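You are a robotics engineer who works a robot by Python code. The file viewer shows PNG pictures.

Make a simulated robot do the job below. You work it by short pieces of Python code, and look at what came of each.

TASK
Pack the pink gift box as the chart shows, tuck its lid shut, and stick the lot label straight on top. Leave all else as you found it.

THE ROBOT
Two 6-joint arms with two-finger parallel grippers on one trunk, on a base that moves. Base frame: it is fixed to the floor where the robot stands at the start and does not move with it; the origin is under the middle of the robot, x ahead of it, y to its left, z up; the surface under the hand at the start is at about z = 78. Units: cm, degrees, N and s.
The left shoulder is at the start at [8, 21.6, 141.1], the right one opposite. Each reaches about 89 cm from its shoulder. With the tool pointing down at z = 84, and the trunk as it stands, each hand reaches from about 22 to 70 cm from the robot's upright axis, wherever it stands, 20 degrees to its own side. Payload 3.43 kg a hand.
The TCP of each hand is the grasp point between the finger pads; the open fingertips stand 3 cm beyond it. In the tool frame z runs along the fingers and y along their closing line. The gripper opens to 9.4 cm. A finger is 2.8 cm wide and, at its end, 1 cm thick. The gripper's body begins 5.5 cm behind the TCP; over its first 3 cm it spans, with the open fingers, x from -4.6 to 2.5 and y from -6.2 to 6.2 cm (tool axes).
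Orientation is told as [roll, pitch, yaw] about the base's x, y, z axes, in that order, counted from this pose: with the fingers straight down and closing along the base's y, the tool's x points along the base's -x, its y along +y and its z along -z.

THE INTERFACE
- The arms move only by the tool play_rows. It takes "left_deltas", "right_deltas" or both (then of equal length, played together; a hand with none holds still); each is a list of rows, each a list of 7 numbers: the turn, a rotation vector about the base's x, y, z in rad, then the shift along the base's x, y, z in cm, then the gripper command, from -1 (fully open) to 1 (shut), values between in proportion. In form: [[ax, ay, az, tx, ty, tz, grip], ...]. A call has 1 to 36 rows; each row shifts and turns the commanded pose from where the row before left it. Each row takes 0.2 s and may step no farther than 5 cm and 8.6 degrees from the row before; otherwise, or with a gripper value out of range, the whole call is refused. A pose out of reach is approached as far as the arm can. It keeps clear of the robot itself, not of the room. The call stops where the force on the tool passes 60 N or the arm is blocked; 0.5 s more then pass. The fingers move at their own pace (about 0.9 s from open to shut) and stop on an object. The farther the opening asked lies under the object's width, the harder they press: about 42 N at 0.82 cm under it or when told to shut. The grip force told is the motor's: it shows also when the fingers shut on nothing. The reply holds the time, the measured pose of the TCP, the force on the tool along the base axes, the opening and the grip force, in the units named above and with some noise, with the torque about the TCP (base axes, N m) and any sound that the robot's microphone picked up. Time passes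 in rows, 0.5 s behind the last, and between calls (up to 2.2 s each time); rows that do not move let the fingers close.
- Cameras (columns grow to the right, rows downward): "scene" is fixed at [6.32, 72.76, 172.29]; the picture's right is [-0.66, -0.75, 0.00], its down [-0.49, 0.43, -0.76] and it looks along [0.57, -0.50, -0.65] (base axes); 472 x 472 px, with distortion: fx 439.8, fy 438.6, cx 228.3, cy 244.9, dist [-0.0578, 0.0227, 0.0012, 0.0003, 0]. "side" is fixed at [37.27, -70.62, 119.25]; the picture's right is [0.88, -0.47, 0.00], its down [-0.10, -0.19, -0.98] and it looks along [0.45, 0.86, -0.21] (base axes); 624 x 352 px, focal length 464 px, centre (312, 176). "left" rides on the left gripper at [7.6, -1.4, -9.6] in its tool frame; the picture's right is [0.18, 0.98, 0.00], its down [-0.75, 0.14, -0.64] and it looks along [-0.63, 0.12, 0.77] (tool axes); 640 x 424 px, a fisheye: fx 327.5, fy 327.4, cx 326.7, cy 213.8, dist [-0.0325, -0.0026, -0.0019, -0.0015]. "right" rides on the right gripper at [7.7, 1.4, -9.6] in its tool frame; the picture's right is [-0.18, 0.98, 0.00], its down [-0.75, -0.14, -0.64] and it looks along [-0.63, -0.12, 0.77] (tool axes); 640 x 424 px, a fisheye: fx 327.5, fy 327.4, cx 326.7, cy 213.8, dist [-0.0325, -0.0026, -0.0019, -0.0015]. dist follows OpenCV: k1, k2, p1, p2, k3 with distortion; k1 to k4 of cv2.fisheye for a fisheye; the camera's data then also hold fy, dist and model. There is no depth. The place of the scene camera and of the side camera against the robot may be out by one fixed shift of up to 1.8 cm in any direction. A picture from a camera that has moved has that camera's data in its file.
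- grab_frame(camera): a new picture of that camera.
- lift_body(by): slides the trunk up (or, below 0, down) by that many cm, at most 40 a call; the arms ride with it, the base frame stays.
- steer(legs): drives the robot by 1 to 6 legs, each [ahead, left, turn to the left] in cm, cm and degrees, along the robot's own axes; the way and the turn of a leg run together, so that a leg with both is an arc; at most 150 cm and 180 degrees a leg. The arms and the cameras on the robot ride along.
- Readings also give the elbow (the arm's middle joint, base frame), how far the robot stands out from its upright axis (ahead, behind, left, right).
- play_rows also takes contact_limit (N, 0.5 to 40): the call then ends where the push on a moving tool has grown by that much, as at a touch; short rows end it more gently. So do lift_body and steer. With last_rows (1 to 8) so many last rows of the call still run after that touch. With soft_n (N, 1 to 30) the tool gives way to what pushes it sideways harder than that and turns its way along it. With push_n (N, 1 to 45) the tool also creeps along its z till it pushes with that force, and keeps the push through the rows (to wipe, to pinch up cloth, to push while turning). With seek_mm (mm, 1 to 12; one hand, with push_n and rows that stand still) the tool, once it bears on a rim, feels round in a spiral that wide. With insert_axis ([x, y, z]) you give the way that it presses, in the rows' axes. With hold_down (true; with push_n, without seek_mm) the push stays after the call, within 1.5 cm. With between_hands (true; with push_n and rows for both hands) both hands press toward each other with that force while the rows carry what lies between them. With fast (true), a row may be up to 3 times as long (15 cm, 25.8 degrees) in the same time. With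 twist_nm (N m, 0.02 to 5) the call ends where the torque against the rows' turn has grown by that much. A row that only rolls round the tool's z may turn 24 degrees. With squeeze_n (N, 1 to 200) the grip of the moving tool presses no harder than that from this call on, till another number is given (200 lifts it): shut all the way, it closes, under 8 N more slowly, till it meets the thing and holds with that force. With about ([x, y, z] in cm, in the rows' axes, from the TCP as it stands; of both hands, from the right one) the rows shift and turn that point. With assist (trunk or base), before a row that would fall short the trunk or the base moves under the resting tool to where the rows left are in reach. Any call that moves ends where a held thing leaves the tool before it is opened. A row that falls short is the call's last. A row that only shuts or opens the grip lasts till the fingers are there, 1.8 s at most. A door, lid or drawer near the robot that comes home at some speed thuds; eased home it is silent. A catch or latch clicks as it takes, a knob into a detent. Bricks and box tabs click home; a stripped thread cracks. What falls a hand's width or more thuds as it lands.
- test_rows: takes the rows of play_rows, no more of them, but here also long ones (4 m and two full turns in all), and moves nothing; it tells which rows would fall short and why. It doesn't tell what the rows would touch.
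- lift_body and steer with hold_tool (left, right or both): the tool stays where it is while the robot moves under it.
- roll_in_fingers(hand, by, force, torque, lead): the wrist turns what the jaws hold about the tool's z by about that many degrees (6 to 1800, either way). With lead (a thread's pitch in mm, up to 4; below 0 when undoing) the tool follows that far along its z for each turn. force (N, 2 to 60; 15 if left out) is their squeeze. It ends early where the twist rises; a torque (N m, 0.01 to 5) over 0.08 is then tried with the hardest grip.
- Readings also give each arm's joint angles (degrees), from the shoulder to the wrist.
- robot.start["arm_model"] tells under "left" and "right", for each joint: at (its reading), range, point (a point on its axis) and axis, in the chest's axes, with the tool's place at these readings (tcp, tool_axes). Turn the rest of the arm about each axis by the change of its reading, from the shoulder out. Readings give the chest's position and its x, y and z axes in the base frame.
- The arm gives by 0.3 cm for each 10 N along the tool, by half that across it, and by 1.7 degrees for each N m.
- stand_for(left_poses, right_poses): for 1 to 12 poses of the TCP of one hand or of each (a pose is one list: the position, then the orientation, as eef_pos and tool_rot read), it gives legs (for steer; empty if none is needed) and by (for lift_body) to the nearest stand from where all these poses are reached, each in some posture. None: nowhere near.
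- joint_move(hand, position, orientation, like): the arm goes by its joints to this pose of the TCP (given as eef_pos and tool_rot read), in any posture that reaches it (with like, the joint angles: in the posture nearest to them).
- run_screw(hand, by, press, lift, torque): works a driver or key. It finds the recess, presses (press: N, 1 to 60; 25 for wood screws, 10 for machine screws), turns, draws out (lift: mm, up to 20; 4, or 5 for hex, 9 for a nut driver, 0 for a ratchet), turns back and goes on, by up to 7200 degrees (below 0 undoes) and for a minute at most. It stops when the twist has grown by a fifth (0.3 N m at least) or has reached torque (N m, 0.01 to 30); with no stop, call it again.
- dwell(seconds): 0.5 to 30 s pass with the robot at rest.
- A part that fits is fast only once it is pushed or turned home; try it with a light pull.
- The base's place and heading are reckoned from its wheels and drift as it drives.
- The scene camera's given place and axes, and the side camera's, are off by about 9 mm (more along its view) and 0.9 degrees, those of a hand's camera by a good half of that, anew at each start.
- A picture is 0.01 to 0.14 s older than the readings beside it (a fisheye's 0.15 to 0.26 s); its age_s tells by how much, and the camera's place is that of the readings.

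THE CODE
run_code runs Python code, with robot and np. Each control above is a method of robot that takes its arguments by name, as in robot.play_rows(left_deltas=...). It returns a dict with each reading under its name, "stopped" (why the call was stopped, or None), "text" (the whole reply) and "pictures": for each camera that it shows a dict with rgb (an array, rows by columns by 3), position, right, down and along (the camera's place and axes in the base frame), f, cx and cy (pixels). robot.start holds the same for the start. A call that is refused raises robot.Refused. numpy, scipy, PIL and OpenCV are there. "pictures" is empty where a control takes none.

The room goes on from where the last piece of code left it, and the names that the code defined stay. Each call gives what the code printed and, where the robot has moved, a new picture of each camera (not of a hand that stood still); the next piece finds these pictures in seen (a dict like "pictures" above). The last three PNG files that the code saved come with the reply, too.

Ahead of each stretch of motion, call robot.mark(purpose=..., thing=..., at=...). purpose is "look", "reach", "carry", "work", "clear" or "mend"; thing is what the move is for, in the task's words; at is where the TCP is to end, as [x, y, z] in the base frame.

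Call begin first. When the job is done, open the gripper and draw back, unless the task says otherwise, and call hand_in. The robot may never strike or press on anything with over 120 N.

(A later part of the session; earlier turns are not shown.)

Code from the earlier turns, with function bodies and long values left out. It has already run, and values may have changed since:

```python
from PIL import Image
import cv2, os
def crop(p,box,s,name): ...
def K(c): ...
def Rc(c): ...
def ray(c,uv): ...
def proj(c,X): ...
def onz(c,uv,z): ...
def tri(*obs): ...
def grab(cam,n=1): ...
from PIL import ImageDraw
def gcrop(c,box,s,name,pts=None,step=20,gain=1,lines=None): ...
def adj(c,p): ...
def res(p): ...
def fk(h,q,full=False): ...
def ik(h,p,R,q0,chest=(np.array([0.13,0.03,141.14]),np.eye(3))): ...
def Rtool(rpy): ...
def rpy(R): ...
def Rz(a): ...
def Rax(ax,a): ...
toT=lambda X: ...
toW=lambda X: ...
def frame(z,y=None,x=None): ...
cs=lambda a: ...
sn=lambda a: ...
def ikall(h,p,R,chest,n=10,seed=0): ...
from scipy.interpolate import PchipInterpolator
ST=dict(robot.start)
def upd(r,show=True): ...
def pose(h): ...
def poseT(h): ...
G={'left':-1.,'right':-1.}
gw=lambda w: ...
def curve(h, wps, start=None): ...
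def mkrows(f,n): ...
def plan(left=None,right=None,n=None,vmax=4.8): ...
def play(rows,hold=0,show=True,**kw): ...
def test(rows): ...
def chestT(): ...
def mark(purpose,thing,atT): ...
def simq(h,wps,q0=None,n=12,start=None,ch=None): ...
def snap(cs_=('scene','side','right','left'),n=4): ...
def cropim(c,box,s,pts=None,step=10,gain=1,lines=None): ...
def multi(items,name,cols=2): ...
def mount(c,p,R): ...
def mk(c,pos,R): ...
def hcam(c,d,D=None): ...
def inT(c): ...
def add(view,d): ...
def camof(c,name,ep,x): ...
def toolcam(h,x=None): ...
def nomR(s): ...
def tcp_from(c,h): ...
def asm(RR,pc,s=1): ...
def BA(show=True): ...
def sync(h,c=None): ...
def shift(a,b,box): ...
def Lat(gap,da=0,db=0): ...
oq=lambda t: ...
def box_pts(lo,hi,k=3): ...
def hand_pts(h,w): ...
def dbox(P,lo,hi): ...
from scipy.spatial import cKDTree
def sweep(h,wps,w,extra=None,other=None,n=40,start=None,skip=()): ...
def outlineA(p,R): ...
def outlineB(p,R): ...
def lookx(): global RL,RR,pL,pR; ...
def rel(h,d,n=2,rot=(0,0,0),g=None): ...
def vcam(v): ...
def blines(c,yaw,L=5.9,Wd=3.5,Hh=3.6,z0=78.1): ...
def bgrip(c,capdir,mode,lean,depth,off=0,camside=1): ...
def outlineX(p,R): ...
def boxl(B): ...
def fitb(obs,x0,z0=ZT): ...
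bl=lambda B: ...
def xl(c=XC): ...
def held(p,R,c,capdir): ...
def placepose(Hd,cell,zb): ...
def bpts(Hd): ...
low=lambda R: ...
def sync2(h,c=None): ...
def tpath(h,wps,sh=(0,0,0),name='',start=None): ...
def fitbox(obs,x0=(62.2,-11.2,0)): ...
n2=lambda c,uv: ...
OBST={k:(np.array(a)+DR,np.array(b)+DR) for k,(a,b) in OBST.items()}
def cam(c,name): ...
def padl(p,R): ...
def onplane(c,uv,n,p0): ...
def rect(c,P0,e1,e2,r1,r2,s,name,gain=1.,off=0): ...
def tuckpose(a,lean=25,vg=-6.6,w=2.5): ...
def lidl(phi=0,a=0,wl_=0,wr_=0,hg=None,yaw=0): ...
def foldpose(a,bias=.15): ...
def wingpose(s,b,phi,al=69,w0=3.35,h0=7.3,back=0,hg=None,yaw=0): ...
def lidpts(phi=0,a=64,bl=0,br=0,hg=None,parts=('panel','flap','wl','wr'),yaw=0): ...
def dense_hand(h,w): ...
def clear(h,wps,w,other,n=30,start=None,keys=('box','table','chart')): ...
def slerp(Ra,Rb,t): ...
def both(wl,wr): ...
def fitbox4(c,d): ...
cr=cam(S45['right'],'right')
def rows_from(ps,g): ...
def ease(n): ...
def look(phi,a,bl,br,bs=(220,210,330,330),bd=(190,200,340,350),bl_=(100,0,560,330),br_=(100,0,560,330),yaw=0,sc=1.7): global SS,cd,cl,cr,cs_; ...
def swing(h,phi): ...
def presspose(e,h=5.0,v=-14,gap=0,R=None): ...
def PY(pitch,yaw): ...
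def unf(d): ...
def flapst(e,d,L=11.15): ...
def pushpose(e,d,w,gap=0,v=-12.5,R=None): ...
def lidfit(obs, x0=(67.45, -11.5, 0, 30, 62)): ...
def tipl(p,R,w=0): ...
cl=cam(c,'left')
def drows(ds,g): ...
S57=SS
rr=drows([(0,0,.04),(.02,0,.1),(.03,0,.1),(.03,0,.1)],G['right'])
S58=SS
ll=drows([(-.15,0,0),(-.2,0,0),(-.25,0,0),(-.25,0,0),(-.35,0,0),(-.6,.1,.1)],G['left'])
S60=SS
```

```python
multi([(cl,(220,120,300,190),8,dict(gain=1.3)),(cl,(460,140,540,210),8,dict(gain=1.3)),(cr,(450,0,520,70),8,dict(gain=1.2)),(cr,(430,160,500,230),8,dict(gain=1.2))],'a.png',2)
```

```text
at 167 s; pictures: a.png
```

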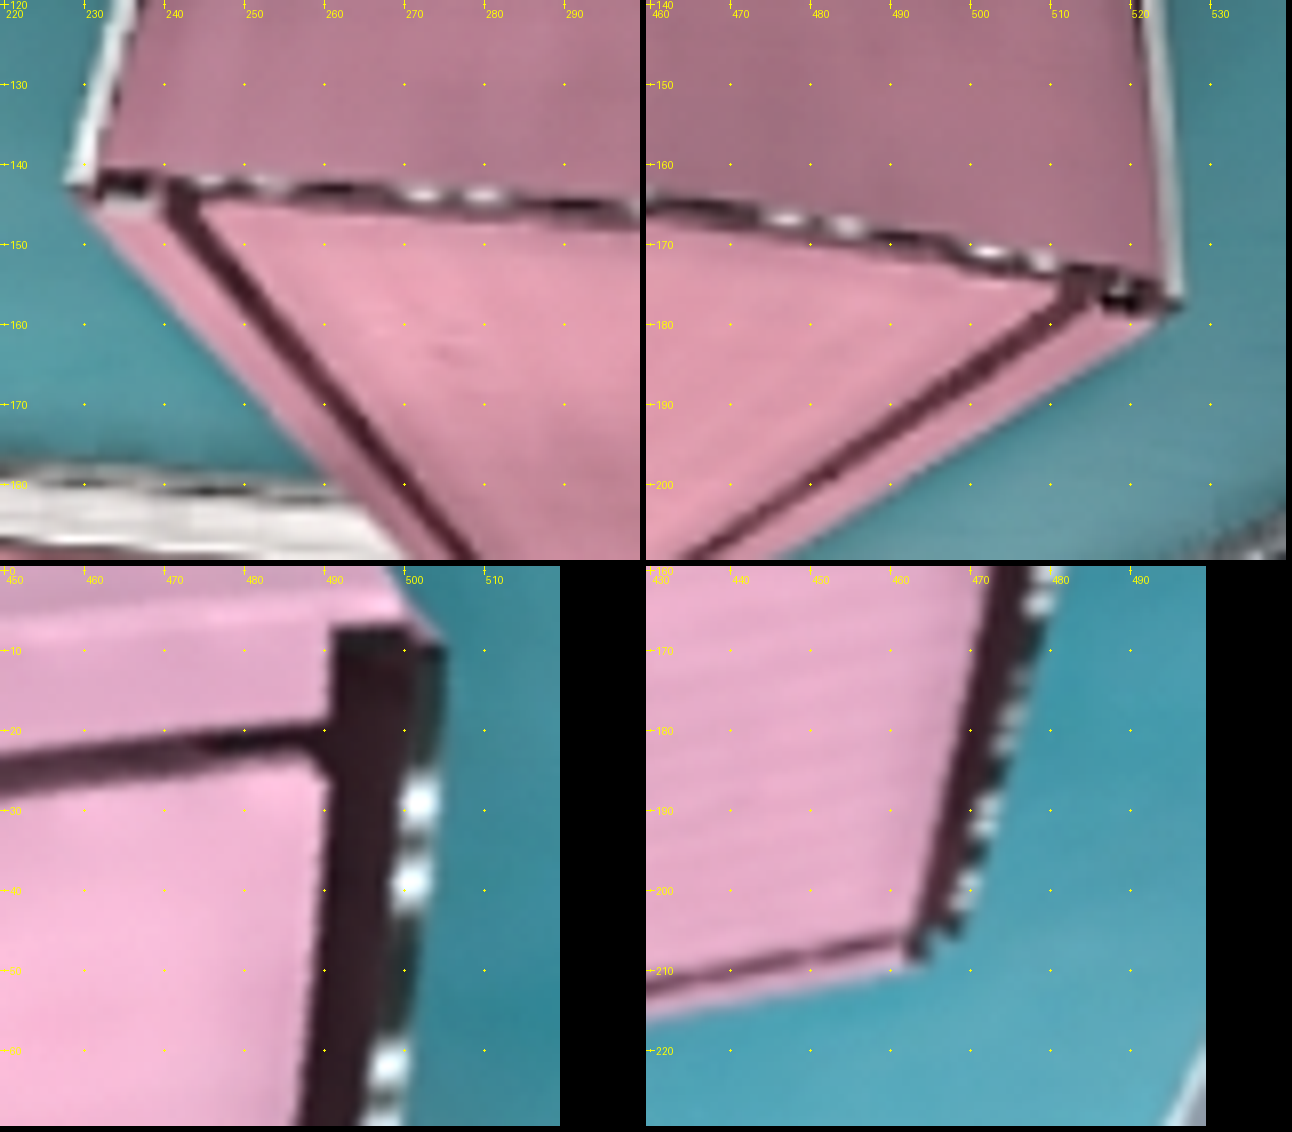

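```python
r=play(rel('right',(0,0,-.45),n=3),hold=1,contact_limit=6)
mark('clear','lid of the pink gift box',poseT('right')[0]+[0,0,2.5])
r=play(rel('right',(0,-.3,2.5),n=3),hold=2)
look(90,90,85,85,yaw=-1.2,bl_=(200,0,560,260),br_=(140,0,640,260),sc=2.0); S61=SS
multi([(cl,(220,120,300,190),8,dict(gain=1.3)),(cl,(460,140,540,210),8,dict(gain=1.3)),(S60['left'],(220,120,300,190),8,dict(gain=1.3)),(S60['left'],(460,140,540,210),8,dict(gain=1.3))],'a.png',2)
```

```text
t 168.0 stopped: stopped in row 4 (right hand): the force on the tool changed by as much as was asked; the commanded pose now lies on the row's line, as far along as the tool got
  left T [ 52.27 -12.29  86.76] rpyT [ -0.7 -39.6 -13.9] w 0.0 gf 25.6 F_T [-0.47 -0.31  0.  ] q [-51  -8   0 101 -25 -61  43]
  right T [ 63.16 -14.25  86.11] rpyT [  0.  -28.1  80. ] w 0.03 gf 12.3 F_T [0.63 0.08 2.  ] q [ -7   9   0  85  27 -86 -73]
  TEXT: right joints allow a turn about the tool's z of: [240.0, -90.0] | stopped in row 4 (right hand): the force on the tool changed by as much as was asked; the commanded pose now lies on the row's line, as far along as the tool got
t 169.2 stopped: None
  left T [ 52.29 -12.3   86.75] rpyT [ -0.7 -39.6 -13.9] w 0.0 gf 26.5 F_T [-0.22 -0.06 -0.1 ] q [-51  -8   0 101 -25 -61  43]
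  right T [ 63.1  -14.5   88.65] rpyT [ -0.1 -27.9  80.1] w 0.03 gf 11.8 F_T [0.61 0.49 0.2 ] q [ -7   9   0  89  27 -90 -72]
  TEXT: right joints allow a turn about the tool's z of: [240.0, -100.0]
at 169 s; pictures: scene, right, side, b.png, a.png
```

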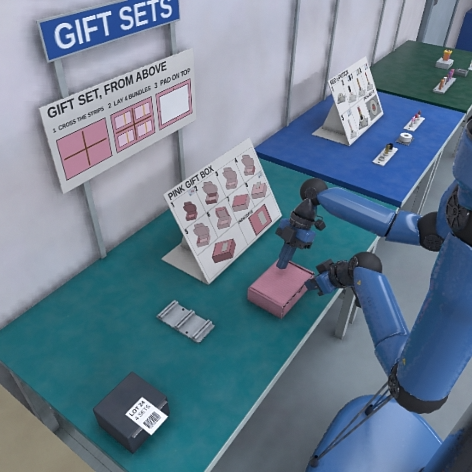

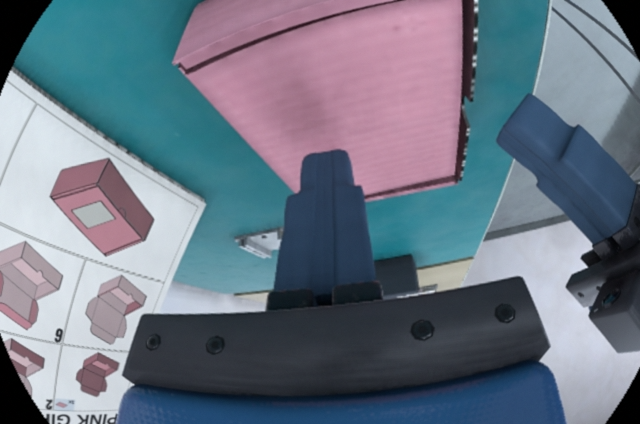

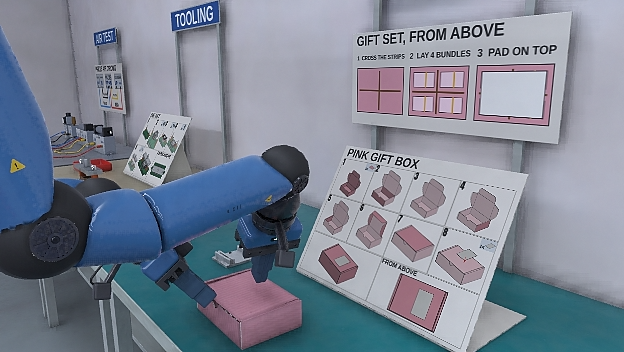

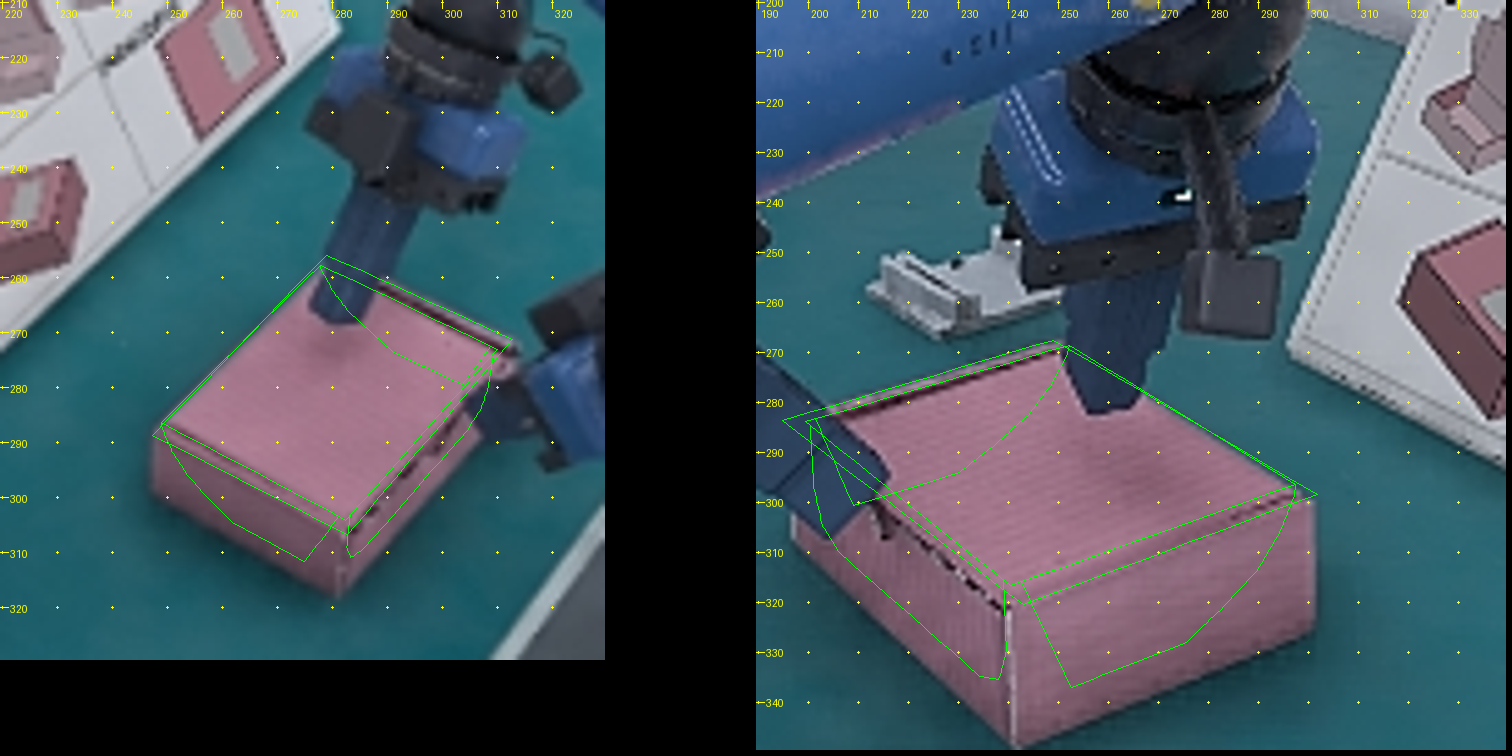

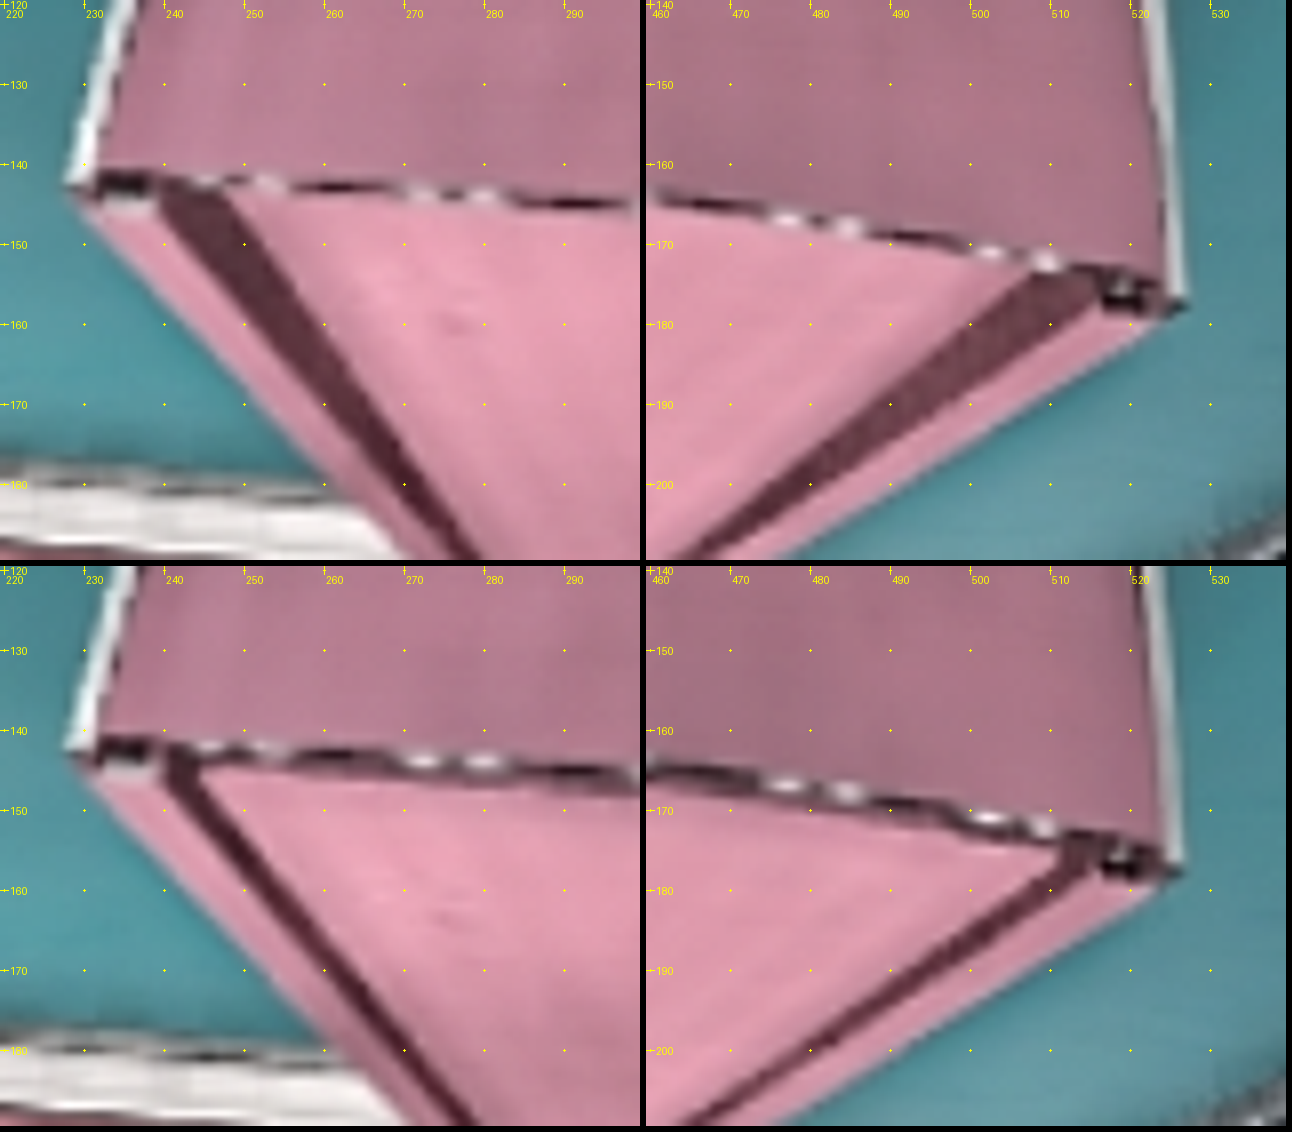

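```python
c=grab('side',12); cd=cam(c,'side'); c2=grab('scene',12); cs_=cam(c2,'scene')
multi([(cd,(370,255,500,345),7,dict(step=10)),(cs_,(85,365,185,460),6.6,dict(step=10))],'a.png',2)
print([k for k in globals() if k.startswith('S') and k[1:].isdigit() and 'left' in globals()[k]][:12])
ims=[]
for k in range(0,26):
    S=globals()['S%d'%k]
    for h in('left',):
        if isinstance(S,dict) and h in S:
            im=Image.fromarray(S[h]['rgb']).resize((320,212)); ImageDraw.Draw(im).text((4,4),'S%d %s'%(k,h),fill=(255,255,0)); ims.append(im)
o=Image.new('RGB',(320*5,212*(-(-len(ims)//5))))
for i,im in enumerate(ims): o.paste(im,((i%5)*320,(i//5)*212))
o.save('b.png')
```

```text
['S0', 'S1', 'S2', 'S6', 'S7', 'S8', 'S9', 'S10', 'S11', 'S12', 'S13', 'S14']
at 169 s; pictures: a.png, b.png
```

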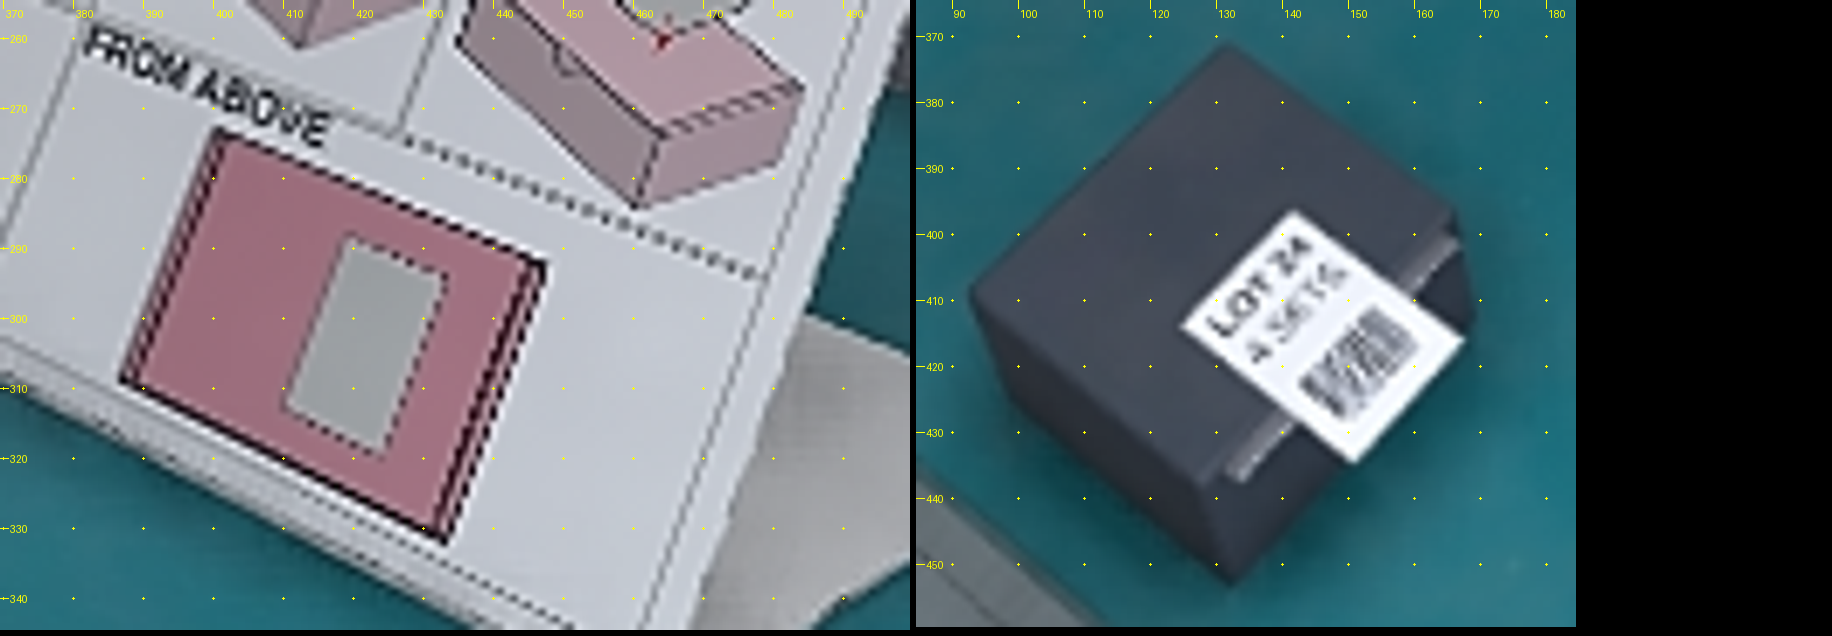

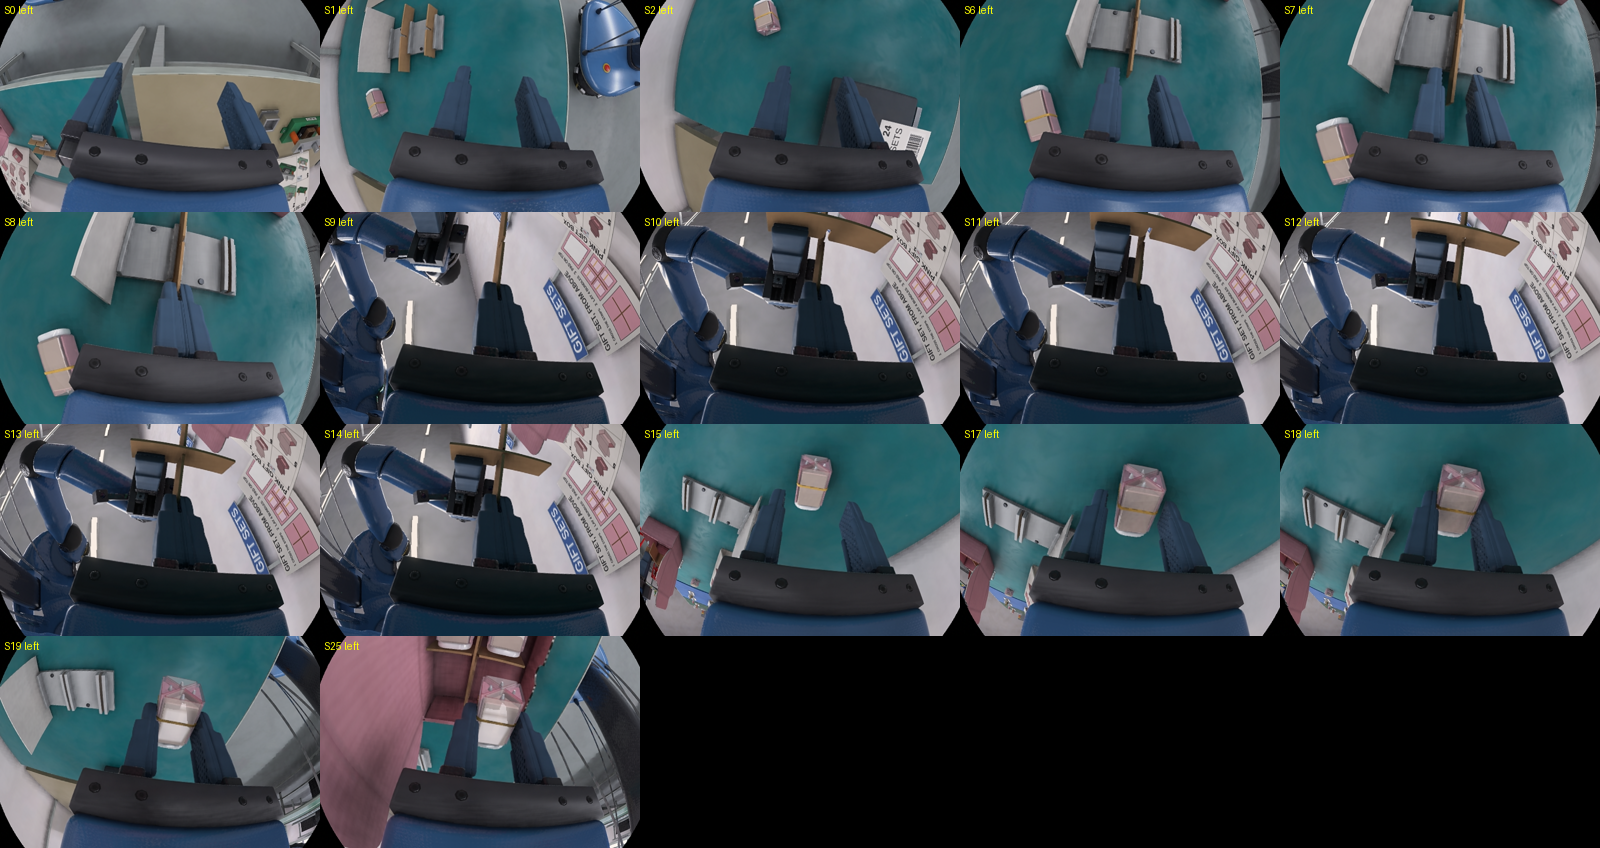

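```python
Hm=cv2.getPerspectiveTransform(np.float32([(399.5,272.5),(447.5,291.5),(433.3,332.3),(386.5,309)]),np.float32([(5.735,8.45),(5.735,-8.45),(-5.735,-8.45),(-5.735,8.45)]))
q=cv2.perspectiveTransform(np.float32([[(419,287.7),(433.5,294),(424,320),(409.8,313)]]),Hm)[0]; print(q.round(2),q.mean(0))
print('label now',onz(cs_,[(124.3,414),(141.7,396.2),(167.7,416),(150.8,434.8)],85.5).round(2))
print('box',fitbox([(cd,{'FRt':(240.3,321),'FRb':(241.3,349.2),'BRb':(301.3,324.5),'BRt':(301.3,299),'FLb':(197,308.3)})]))
cl=cam(S61['left'],'left'); cr=cam(S61['right'],'right')
print(fitbox([(cl,{'FRt':(228,142),'FLt':(526.5,177.5)}),(cr,{'BRt':(172,63),'FLt':(461,181)})]))
def labR(yaw,side,pitch=0):
    z=Rz(yaw)@[1,0,0]; R=frame(z,x=Rz(yaw)@np.array([0,side,0.])); return Rax((0,1,0),pitch)@R
ch=chestT()
for yaw in(0,-10,-18,-25):
    for side in(1,-1):
        R=labR(yaw,side); pk=np.array([59.9,41.7,85.5])-2.9*R[:,2]
        R2=labR(yaw,side,15); pp_=np.array([59.1,-13.6,84.5])-2.9*R2[:,2]
        print(yaw,side,'pick',[k.round().astype(int).tolist() for k in ikall('left',pk-2*R[:,2],R,ch,8)],[k.round().astype(int).tolist() for k in ikall('left',pk,R,ch,8)][:1],'place',[k.round().astype(int).tolist() for k in ikall('left',pp_,R2,ch,8)])
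```

```text
[[ 3.77  0.32]
 [ 3.69 -4.71]
 [-3.86 -4.6 ]
 [-3.81  0.4 ]] [-0.05 -2.15]
label now [[66.34 44.23 85.5 ]
 [66.32 39.05 85.5 ]
 [58.68 39.13 85.5 ]
 [58.7  44.22 85.5 ]]
box (array([ 61.54, -11.7 ,  -1.66]), np.float64(0.41415653321232926))
(array([ 61.73, -11.64,  -0.79]), np.float64(1.4210653404608315))
0 1 pick [[63, 2, 0, 57, -75, 67, -34], [63, 2, 0, 57, 105, -67, 146]] [[60, 4, 0, 54, -73, 65, -35]] place [[-60, 0, 0, 70, 96, 58, -166], [-60, 0, 0, 70, -84, -58, 14]]
0 -1 pick [[63, 2, 0, 57, 105, -67, -34], [63, 2, 0, 57, -75, 67, 146]] [[60, 4, 0, 55, 107, -65, -35]] place [[-60, 0, 0, 70, 96, 58, 14], [-60, 0, 0, 70, -84, -58, -166]]
-10 1 pick [[66, 10, 0, 46, -82, 78, -34], [66, 10, 0, 46, 98, -78, 146]] [[63, 12, 0, 44, -80, 76, -35]] place [[-56, -5, 0, 76, 91, 44, -164], [-56, -5, 0, 76, -89, -44, 16]]
-10 -1 pick [[66, 10, 0, 46, 98, -78, -34], [66, 11, 0, 46, -82, 78, 146]] [[63, 12, 0, 44, 100, -76, -35]] place [[-56, -5, 0, 76, 91, 44, 16], [-56, -5, 0, 76, -89, -44, -164]]
-18 1 pick [[67, 20, 0, 32, -87, 86, -39], [67, 19, 0, 32, 93, -86, 141]] [[64, 20, 0, 30, -85, 84, -39]] place [[-51, -8, 0, 78, 84, 31, -160], [-51, -8, 0, 78, -96, -31, 20]]
-18 -1 pick [[67, 20, 0, 32, 93, -86, -39], [67, 20, 0, 32, -87, 86, 141]] [[64, 20, 0, 31, 95, -84, -39]] place [[-51, -8, 0, 78, 84, 31, 20], [-51, -8, 0, 78, -96, -31, -160]]
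-25 1 pick [] [] place [[-45, -10, 0, 79, 72, 20, -150], [-45, -10, 0, 79, -108, -20, 30]]
-25 -1 pick [] [] place [[-45, -10, 0, 79, 72, 20, 30], [-45, -10, 0, 79, -108, -20, -149]]
at 169 s; pictures: none, as the robot has not moved
```

```python
BC=np.array([61.6,-11.67,82.9]); BYAW=-1.2
LT=BC+Rz(BYAW)@[0,-2.05,0]
RK=labR(-18,1); tipK=np.array([58.7+1.05,41.66,85.55]); pK=tipK-2.9*RK[:,2]
pre=pK-3.5*RK[:,2]
pl,Rl=poseT('left')
def labR2(yaw,pitch): return Rz(yaw)@Rax((0,1,0),pitch)@labR(0,1)
Rm=slerp(Rl,labR2(-12,28),.55)
wl=[(pl+[-.6,3,2.2],slerp(Rl,Rm,.15),gw(.02)),((54,14,92),Rm,gw(1.5)),((52.5,33,89.5),labR2(-15,17),gw(2.6)),(pre+[-1,-1.2,.5],labR2(-18,2),gw(2.6)),(pre,RK,gw(2.6))]
OBST['box']=((55.75,-20.2,78),(67.45,-3.1,82.95))
sweep('left',wl,2.6,skip=('lid','lid2','tuck'))
rows=plan(left=wl); test(rows); q=simq('left',wl,n=12)
RPl=Rz(BYAW)@Rax((0,1,0),15)@RK
far=LT+Rz(BYAW)@[3.82,0,0]; tipP=far-6.6*(Rz(BYAW)@[cs(15),0,-sn(15)]); pP=tipP-2.9*RPl[:,2]; print(tipP,pP)
wc=[(pK,RK),(pK+[-2.5,0,2.5],RK),((55,32,90.5),Rax((0,1,0),18)@RK),((58,14,92),Rax((0,1,0),30)@RK),((57.5,-4,89.5),Rax((0,1,0),24)@RK),(pP+[0,0,1.5],RPl),(pP,RPl),(pP+[-3.5,0,.9],RPl)]
simq('left',wc,q0=q,n=14,start=(pre,RK))
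tpath('left',wl+wc,name='all')
```

```text
left {'box': (1.8, 0.0), 'disp': (1.8, 1.0), 'rack': (16.2, 0.43), 'table': (2.1, 1.0), 'chart': (23.8, 0.23)}
18 rows: left hand would fall short: row 10, 11, 12, 13, 14, 15, 16, 17, 18 (row 10: the arm would meet the robot's body; short by 3.4 cm and 8.0 degrees; another posture of the arm reaches the last pose; with assist the robot looks for a place from which the rows are in reach)
l [ 52.3 -12.3  86.8] [-51.  -9.   0. 101. -25. -61.  43.] 
l [51.7 -8.3 89.2] [-48. -14.   0. 110. -26. -63.  31.] 
l [52.1 -3.2 90.4] [-41. -20.   0. 115. -25. -59.  15.] 
l [52.9  2.4 91.2] [-29. -25.   0. 119. -19. -52.  -5.] 
l [53.6  8.1 91.8] [-14. -28.   0. 121.  -7. -45. -33.] 
l [54.  13.2 92. ] [  3. -29.   0. 121.  12. -41. -66.] 
l [53.9 17.6 91.9] [  18.  -29.    0.  118.   33.  -41. -101.] 
l [53.5 21.5 91.6] [  32.  -28.    0.  114.   51.  -47. -132.] 
l [53.  25.2 91. ] [  45.  -24.    0.  108.   64.  -56. -155.] 
l [52.6 29.  90.3] [  55.  -19.    0.  101.   70.  -66. -172.] ERR 0.1
l [52.5 33.4 89.4] [  59.  -12.    0.   97.   68.  -73. -172.] ERR 3.4
l [52.5 38.8 87.5] [  65.   -4.    0.   87.   72.  -78. -172.] ERR 6.4
l [53.7 43.6 85.6] [  67.    3.    0.   76.   76.  -78. -172.] ERR 9.2
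[ 59.   -13.67  84.61] [ 56.36 -12.71  85.32]
l [53.7 43.6 85.6] [  67.    3.    0.   76.   76.  -78. -172.] ERR 9.2
l [56.1 42.6 86.3] [  63.    3.    0.   76.   77.  -75. -172.] ERR 8.7
l [54.5 41.4 89. ] [  65.    1.    0.   81.   76.  -79. -172.] ERR 6.3
l [54.8 35.7 90. ] [  60.   -6.    0.   90.   73.  -76. -172.] ERR 3.2
l [55.2 30.3 90.7] [  54.  -12.    0.   96.   71.  -71. -172.] ERR 0.8
l [56.1 25.5 91.3] [  45.  -17.    0.  101.   69.  -64. -168.] 
l [57.2 20.7 91.7] [  34.  -20.    0.  106.   63.  -55. -158.] 
l [57.9 15.8 92. ] [  21.  -22.    0.  110.   53.  -47. -145.] 
l [58.  11.  91.9] [   8.  -24.    0.  111.   45.  -37. -132.] 
l [57.9  6.1 91.4] [  -6.  -24.    0.  110.   31.  -25. -115.] 
l [57.7  1.2 90.5] [-20. -22.   0. 106.   0. -18. -82.] 
l [57.5 -3.6 89.6] [-32. -19.   0. 101. -37. -19. -42.] 
l [56.9 -9.3 88.6] [-44. -14.   0.  93. -70. -25.  -7.] 
l [ 56.4 -12.7  86.7] [-50. -10.   0.  82. -92. -30.  15.] 
l [ 52.9 -12.7  86.2] [-56. -13.   0.  84. -91. -36.  17.] 
all 13 -> left hand would fall short: row 3, 4, 5, 6, 7, 8, 9 (row 3: the arm would meet the robot's body; short by 15.8 cm and 38.0 degrees; another posture of the arm reaches the last pose; with assist the robot looks for a place from which the rows are in reach)
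at 169 s; pictures: scene, side
```

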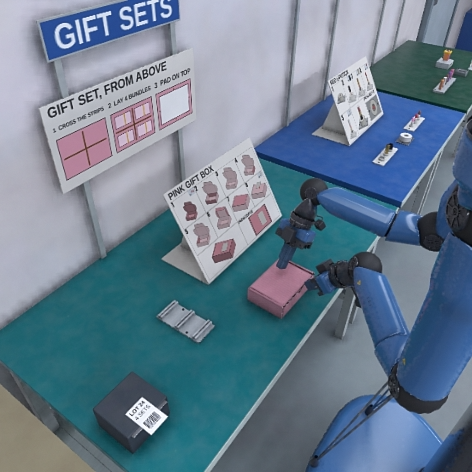

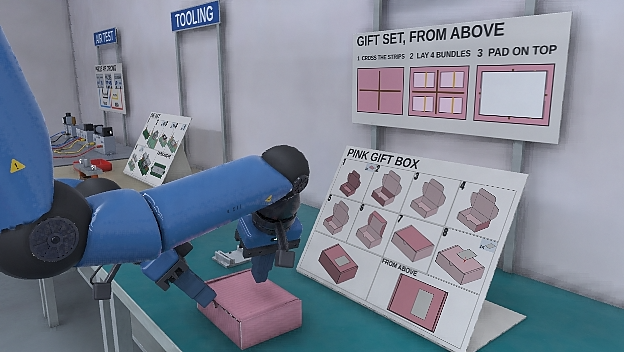

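```python
def fkT(h,q):
    a,b=fk(h,np.array(q,float)); return ch[0]+ch[1]@a,ch[1]@b
ch=chestT()
qa,_=ik('left',pl,Rl,ST['left_joint angles'],ch); print(qa.round(1),fkT('left',qa)[0])
def jpath(Q,T,n):
    f=PchipInterpolator(T,np.array(Q,float)); t=ease(n); return [f(x) for x in t]
for side,q7m,q7e in((1,5,-39),(-1,85,141)):
    RK=labR(-18,side); pK=tipK-2.9*RK[:,2]; pre=pK-3.5*RK[:,2]
    qe,e=ik('left',pre,RK,[67,20,0,32,-87,86,q7e],ch)
    qn,e2=ik('left',pre+[-.5,-5,2.2],labR(-14,side,3),qe,ch)
    Q=[qa,[-40,-15,0,110,-30,-50,43+(q7m-43)*.25],[0,-15,0,106,-45,-3,q7m],[36,-10,0,90,-62,46,q7m+(q7e-q7m)*.7],qn,qe]
    qs=jpath(Q,[0,.14,.42,.68,.88,1],22)
    ps_=[fkT('left',q) for q in qs]; P=dense_hand('left',2.6)
    print('side',side,e,e2)
    for q,(p,R) in zip(qs[::2],ps_[::2]):
        X=p+P@R.T; print(q.round().astype(int),p.round(1),R[:,2].round(2),[round(float(dbox(X,*OBST[k])),1) for k in('box','table','disp','rack')])
    rr=rows_from(ps_,gw(2.6)); A=np.array(rr); print(np.linalg.norm(A[:,3:6],axis=1).max(),np.degrees(np.linalg.norm(A[:,:3],axis=1)).max())
    print(robot.test_rows(left_deltas=rr)['text'])
```

```text
[-50.8  -8.6   0.  101.3 -25.2 -61.4  42.8] [ 52.29 -12.3   86.75]
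side 1 5.142660355825574e-13 1.2477898159186413e-11
[-51  -9   0 101 -25 -61  43] [ 52.3 -12.3  86.8] [ 0.62 -0.16 -0.77] [1.9, 5.5, 42.0, 25.0]
[-47 -12   0 106 -27 -58  39] [53.5 -9.6 88.8] [ 0.68 -0.17 -0.71] [2.9, 7.6, 39.3, 22.8]
[-41 -15   0 110 -30 -51  34] [56.2 -6.  91.5] [ 0.77 -0.16 -0.62] [5.6, 10.4, 35.7, 19.5]
[-30 -15   0 110 -34 -39  26] [61.4 -0.9 94.6] [ 0.88 -0.11 -0.46] [8.7, 11.8, 31.2, 15.9]
[-14 -15   0 108 -40 -20  15] [66.   7.7 98.7] [ 0.98 -0.02 -0.22] [13.6, 12.0, 24.0, 16.2]
[  3 -15   0 105 -46   1   2] [ 67.1  16.6 102.1] [1.   0.04 0.02] [20.8, 13.4, 14.5, 17.1]
[ 19 -13   0  99 -53  23 -15] [ 66.2  23.2 102.7] [0.98 0.   0.17] [25.2, 15.3, 9.1, 18.0]
[ 35 -10   0  91 -61  45 -26] [ 63.6  28.8 100.2] [ 0.97 -0.07  0.21] [31.1, 13.6, 7.9, 19.0]
[ 54  -6   0  80 -77  65 -24] [58.4 34.9 94.1] [ 0.99 -0.15  0.08] [35.8, 8.8, 5.3, 21.8]
[ 66   0   0  68 -89  79 -23] [53.4 38.5 88.1] [ 0.97 -0.23 -0.05] [39.7, 4.1, 2.3, 24.5]
[ 69   9   0  51 -89  85 -28] [53.  40.8 86. ] [ 0.96 -0.29 -0.02] [41.7, 1.8, 2.6, 26.1]
[ 69  19   0  33 -88  88 -38] [53.7 43.6 85.5] [ 0.95 -0.31  0.  ] [44.6, 1.2, 1.9, 28.1]
5.624724731360868 13.514219922637634
every row is in reach
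side -1 1.2633492492479482e-13 1.6290892558692724e-11
[-51  -9   0 101 -25 -61  43] [ 52.3 -12.3  86.8] [ 0.62 -0.16 -0.77] [1.9, 5.5, 42.0, 25.0]
[-47 -12   0 106 -27 -58  47] [53.5 -9.6 88.8] [ 0.68 -0.17 -0.71] [2.8, 7.5, 39.5, 22.6]
[-41 -15   0 110 -30 -51  53] [56.2 -6.  91.5] [ 0.77 -0.16 -0.62] [5.3, 10.2, 36.1, 19.6]
[-30 -15   0 110 -34 -39  62] [61.4 -0.9 94.6] [ 0.88 -0.11 -0.46] [9.1, 12.4, 31.5, 15.7]
[-14 -15   0 108 -40 -20  73] [66.   7.7 98.7] [ 0.98 -0.02 -0.22] [10.5, 13.7, 24.9, 15.7]
[  3 -15   0 105 -46   1  88] [ 67.1  16.6 102.1] [1.   0.04 0.02] [15.9, 15.3, 19.1, 17.8]
[ 19 -13   0  99 -53  23 105] [ 66.2  23.2 102.7] [0.98 0.   0.17] [20.7, 15.7, 13.7, 18.3]
[ 35 -10   0  91 -61  45 123] [ 63.6  28.8 100.2] [ 0.97 -0.07  0.21] [25.0, 13.3, 8.4, 19.6]
[ 54  -6   0  80 -77  65 144] [58.4 34.9 94.1] [ 0.99 -0.15  0.08] [31.4, 8.5, 5.4, 22.1]
[ 66   0   0  68 -89  79 157] [53.4 38.5 88.1] [ 0.97 -0.23 -0.05] [37.1, 4.1, 2.3, 24.5]
[ 69   9   0  51 -89  85 153] [53.  40.8 86. ] [ 0.96 -0.29 -0.02] [40.0, 1.7, 2.6, 26.1]
[ 69  19   0  33 -88  88 142] [53.7 43.6 85.5] [ 0.95 -0.31  0.  ] [42.6, 1.2, 1.9, 28.1]
5.625940394432662 10.570253253943646
every row is in reach
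at 169 s; pictures: scene, side
```

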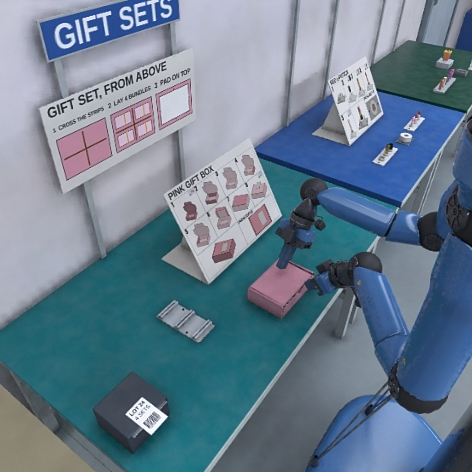

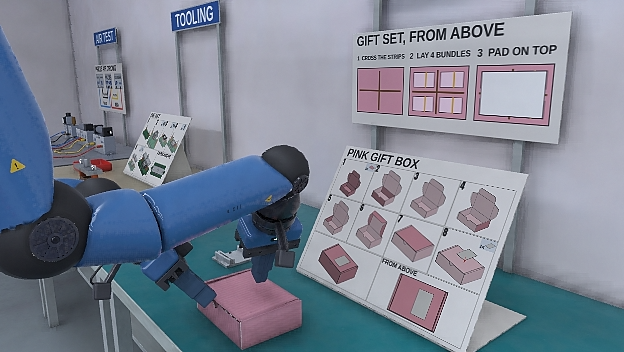

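```python
side=-1; RK=labR(-18,side); pK=tipK-2.9*RK[:,2]; pre=pK-3.2*RK[:,2]
qe,e=ik('left',pre,RK,[67,20,0,32,-87,86,141],ch)
qn,e2=ik('left',pre+[-.5,-4.5,1.8],labR(-15,side,3),qe,ch)
Q=[qa,[-42,-14,0,107,-30,-52,50],[0,-16,0,96,-52,-3,92],[38,-11,0,84,-70,48,132],qn,qe]
qs=jpath(Q,[0,.12,.44,.70,.89,1],27)
ps_=[fkT('left',q) for q in qs]; P=dense_hand('left',2.6)
RV=PY(90,88.8); hov=np.array([64.9,-13.75,90.6])
pr,Rr=poseT('right'); RHp=np.r_[pr+dense_hand('right',.1)@Rr.T,hov+dense_hand('right',.1)@RV.T]; kd=cKDTree(RHp)
for q,(p,R) in zip(qs[::2]+qs[-1:],ps_[::2]+ps_[-1:]):
    X=p+P@R.T; print(q.round().astype(int),p.round(1),R[:,2].round(2),[round(float(dbox(X,*OBST[k])),1) for k in('box','table','disp','rack')],kd.query(X)[0].min().round(1))
gs=list(np.interp(np.arange(27),[4,14],[G['left'],gw(2.4)]))
ll=rows_from(ps_,gs); A=np.array(ll); print(np.linalg.norm(A[:,3:6],axis=1).max(),np.degrees(np.linalg.norm(A[:,:3],axis=1)).max())
rr=[[0,0,0,0,0,0,G['right']]]*5+plan(right=[(hov,RV)],n=8)['right_deltas']; rr+=[[0,0,0,0,0,0,G['right']]]*(27-len(rr))
print(robot.test_rows(left_deltas=ll,right_deltas=rr)['text'])
RPl=Rz(BYAW)@Rax((0,1,0),15)@RK; pP=tipP-2.9*RPl[:,2]
wc=[(pK,RK),(pK+[-2.5,0,2.5],RK),((59,30,90),RK),((63,14,90.5),RK),((60.5,-3,89),Rax((0,1,0),5)@RK),(pP+[0,0,1.3],Rz(BYAW)@Rax((0,1,0),12)@RK),(pP,RPl),(pP+[-3.5,0,.9],RPl)]
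simq('left',wc,q0=qe,n=14,start=(pre,RK))
seqp=ps_[::2]+ps_[-1:]+[(np.array(w[0],float),w[1]) for w in wc]
print(robot.test_rows(left_deltas=rows_from(seqp,0))['text'])
```

```text
[-51  -9   0 101 -25 -61  43] [ 52.3 -12.3  86.8] [ 0.62 -0.16 -0.77] [1.9, 5.5, 42.0, 25.0] 5.2
[-48 -11   0 104 -27 -59  45] [ 53.3 -10.2  87.9] [ 0.66 -0.16 -0.73] [2.1, 6.7, 40.0, 22.9] 5.2
[-44 -14   0 107 -29 -54  49] [55.  -7.3 89.3] [ 0.73 -0.15 -0.67] [3.2, 8.0, 37.3, 20.2] 4.7
[-37 -15   0 107 -33 -46  55] [58.1 -3.8 90.5] [ 0.8  -0.12 -0.59] [4.5, 9.2, 33.7, 16.6] 4.2
[-27 -15   0 104 -38 -35  64] [61.6  1.6 91.3] [ 0.88 -0.06 -0.47] [6.8, 9.1, 28.4, 11.9] 7.0
[-15 -16   0 101 -44 -21  77] [64.1  8.1 91.7] [ 0.94  0.01 -0.34] [7.4, 8.0, 22.1, 9.1] 11.4
[ -2 -16   0  96 -51  -5  90] [64.9 14.5 91.9] [ 0.98  0.04 -0.22] [9.8, 7.5, 15.9, 9.0] 17.3
[ 12 -15   0  93 -58  13 105] [64.7 19.8 92.7] [ 1.    0.02 -0.1 ] [14.2, 8.2, 11.0, 10.5] 21.4
[ 26 -13   0  89 -64  32 120] [63.7 24.3 93.6] [ 1.   -0.05  0.01] [19.2, 8.7, 6.9, 13.4] 25.7
[ 39 -11   0  83 -71  50 133] [61.3 28.5 92.8] [ 0.99 -0.12  0.05] [24.0, 7.5, 3.5, 15.8] 31.4
[ 55  -6   0  76 -81  66 147] [57.4 33.8 90.2] [ 0.98 -0.18 -0.  ] [30.7, 5.5, 2.0, 19.6] 38.9
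[ 65   0   0  66 -88  79 155] [53.9 38.1 87.8] [ 0.97 -0.24 -0.05] [36.7, 3.8, 1.8, 23.9] 45.4
[ 68   7   0  54 -89  84 154] [53.4 40.5 86.6] [ 0.96 -0.29 -0.03] [39.6, 2.4, 2.2, 25.7] 48.7
[ 69  15   0  40 -88  87 146] [53.7 42.7 85.7] [ 0.95 -0.31 -0.01] [41.7, 1.4, 1.9, 27.3] 50.8
[ 69  19   0  33 -88  87 142] [53.9 43.5 85.5] [ 0.95 -0.31  0.  ] [42.4, 1.2, 1.6, 27.9] 51.7
3.762072378870268 6.956506492305946
every row is in reach
l [53.9 43.5 85.6] [ 69.  19.   0.  33. -88.  87. 142.] 
l [55.7 42.6 86.7] [ 66.  15.   0.  42. -87.  85. 147.] 
l [55.  41.3 88.8] [ 66.   9.   0.  56. -87.  84. 154.] 
l [57.  36.  89.6] [ 59.   1.   0.  67. -85.  78. 157.] 
l [58.9 30.2 90. ] [ 50.  -5.   0.  74. -82.  69. 158.] 
l [60.5 25.4 90.2] [ 40.  -9.   0.  78. -78.  60. 156.] 
l [62.  20.5 90.4] [ 30. -11.   0.  81. -72.  51. 153.] 
l [62.9 15.6 90.5] [ 18. -13.   0.  83. -65.  41. 148.] 
l [62.9 10.7 90.4] [  6. -15.   0.  85. -54.  31. 140.] 
l [62.3  5.7 90.1] [ -6. -16.   0.  86. -34.  21. 122.] 
l [61.3  0.7 89.5] [-19. -15.   0.  85.   5.  16.  87.] 
l [60.2 -4.2 88.9] [-31. -14.   0.  84.  44.  19.  51.] 
l [57.8 -9.9 88. ] [-45. -11.   0.  83.  71.  27.  28.] 
l [ 56.4 -12.7  86.4] [-51.  -9.   0.  80.  81.  31.  22.] 
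l [ 52.9 -12.7  86.2] [-57. -13.   0.  84.  89.  36.  17.] 
every row is in reach
at 169 s; pictures: scene, side
```

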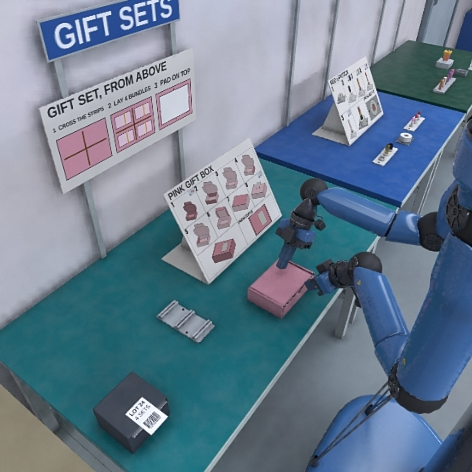

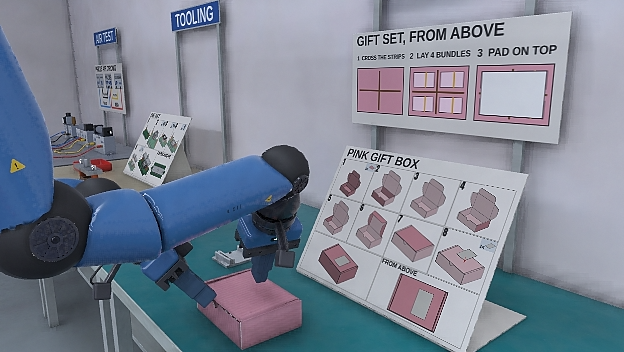

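```python
qn,e2=ik('left',pre+[-1.3,-4,2.3],labR(-15,side,3),qe,ch)
Q=[qa,[-42,-14,0,107,-30,-52,50],[0,-16,0,96,-52,-3,92],[40,-11.5,0,85,-71,50,133],qn,qe]
qs=jpath(Q,[0,.12,.44,.70,.89,1],24)
ps_=[fkT('left',q) for q in qs]
print([round(float(dbox(p+P@R.T,*OBST['disp'])),1) for p,R in ps_[14:]])
gs=list(np.interp(np.arange(24),[4,14],[G['left'],gw(2.4)]))
ll=rows_from(ps_,gs); A=np.array(ll); print(np.linalg.norm(A[:,3:6],axis=1).max(),np.degrees(np.linalg.norm(A[:,:3],axis=1)).max())
rr=[[0,0,0,0,0,0,G['right']]]*5+plan(right=[(hov,RV)],n=8)['right_deltas']; rr+=[[0,0,0,0,0,0,G['right']]]*(24-len(rr))
t=robot.test_rows(left_deltas=ll,right_deltas=rr)['text']; print(t)
if t.startswith('every'):
    mark('reach','lot label',pre)
    r=play({'left_deltas':ll[:16],'right_deltas':rr[:16]}); print(qs[16].round(),ps_[16][0])
    if not r['stopped'] and ST['left_joint angles'][5]>10 and np.linalg.norm(poseT('left')[0]-ps_[16][0])<1.5:
        r=play({'left_deltas':ll[16:]},hold=2)
        S62=snap(); cl=cam(S62['left'],'left'); cr=cam(S62['right'],'right'); cs_=cam(S62['scene'],'scene'); cd=cam(S62['side'],'side')
        LB=[[(58.7,39.1,85.5),(66.33,39.1,85.5),(66.33,44.22,85.5),(58.7,44.22,85.5),(58.7,39.1,85.5)]]
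        multi([(cl,(200,20,480,260),3,dict(lines=LB,gain=1.3)),(cs_,(85,365,235,472),5.5,dict(lines=LB))],'a.png')
        print(pre)
```

```text
[7.2, 5.2, 4.0, 4.1, 2.5, 2.2, 3.0, 2.7, 2.4, 2.0, 1.6]
4.355404184000788 7.776010594176751
every row is in reach
t 173.1 stopped: None
  left T [60.44 29.13 93.35] rpyT [-93.4 -21.1  84. ] w 2.73 gf 0.1 F_T [-0.37  0.18 -0.7 ] q [ 41 -11   0  85 -72  52 135]
  right T [ 65.07 -13.89  90.49] rpyT [-0.  -0.1 88.8] w 0.03 gf 11.5 F_T [-0.12  0.43  0.1 ] q [ -18   18    0   84    0 -102  -70]
  TEXT: left joints allow a turn about the tool's z of: [300.0, -30.0] | right joints allow a turn about the tool's z of: [240.0, -100.0]
[ 41. -11.   0.  84. -72.  52. 134.] [60.5  29.03 93.26]
t 175.2 stopped: None
  left T [53.89 43.43 85.58] rpyT [-89.8  -0.1  72. ] w 2.4 gf 0.1 F_T [-0.72  0.45  0.9 ] q [ 69  18   0  35 -88  87 143]
  right T [ 65.07 -13.89  90.49] rpyT [-0.  -0.1 88.8] w 0.03 gf 11.9 F_T [ 0.22  0.06 -0.7 ] q [ -18   18    0   84    0 -102  -70]
  TEXT: left joints allow a turn about the tool's z of: [310.0, -30.0]
[53.95 43.55 85.55]
at 175 s; pictures: scene, right, left, side, a.png
```

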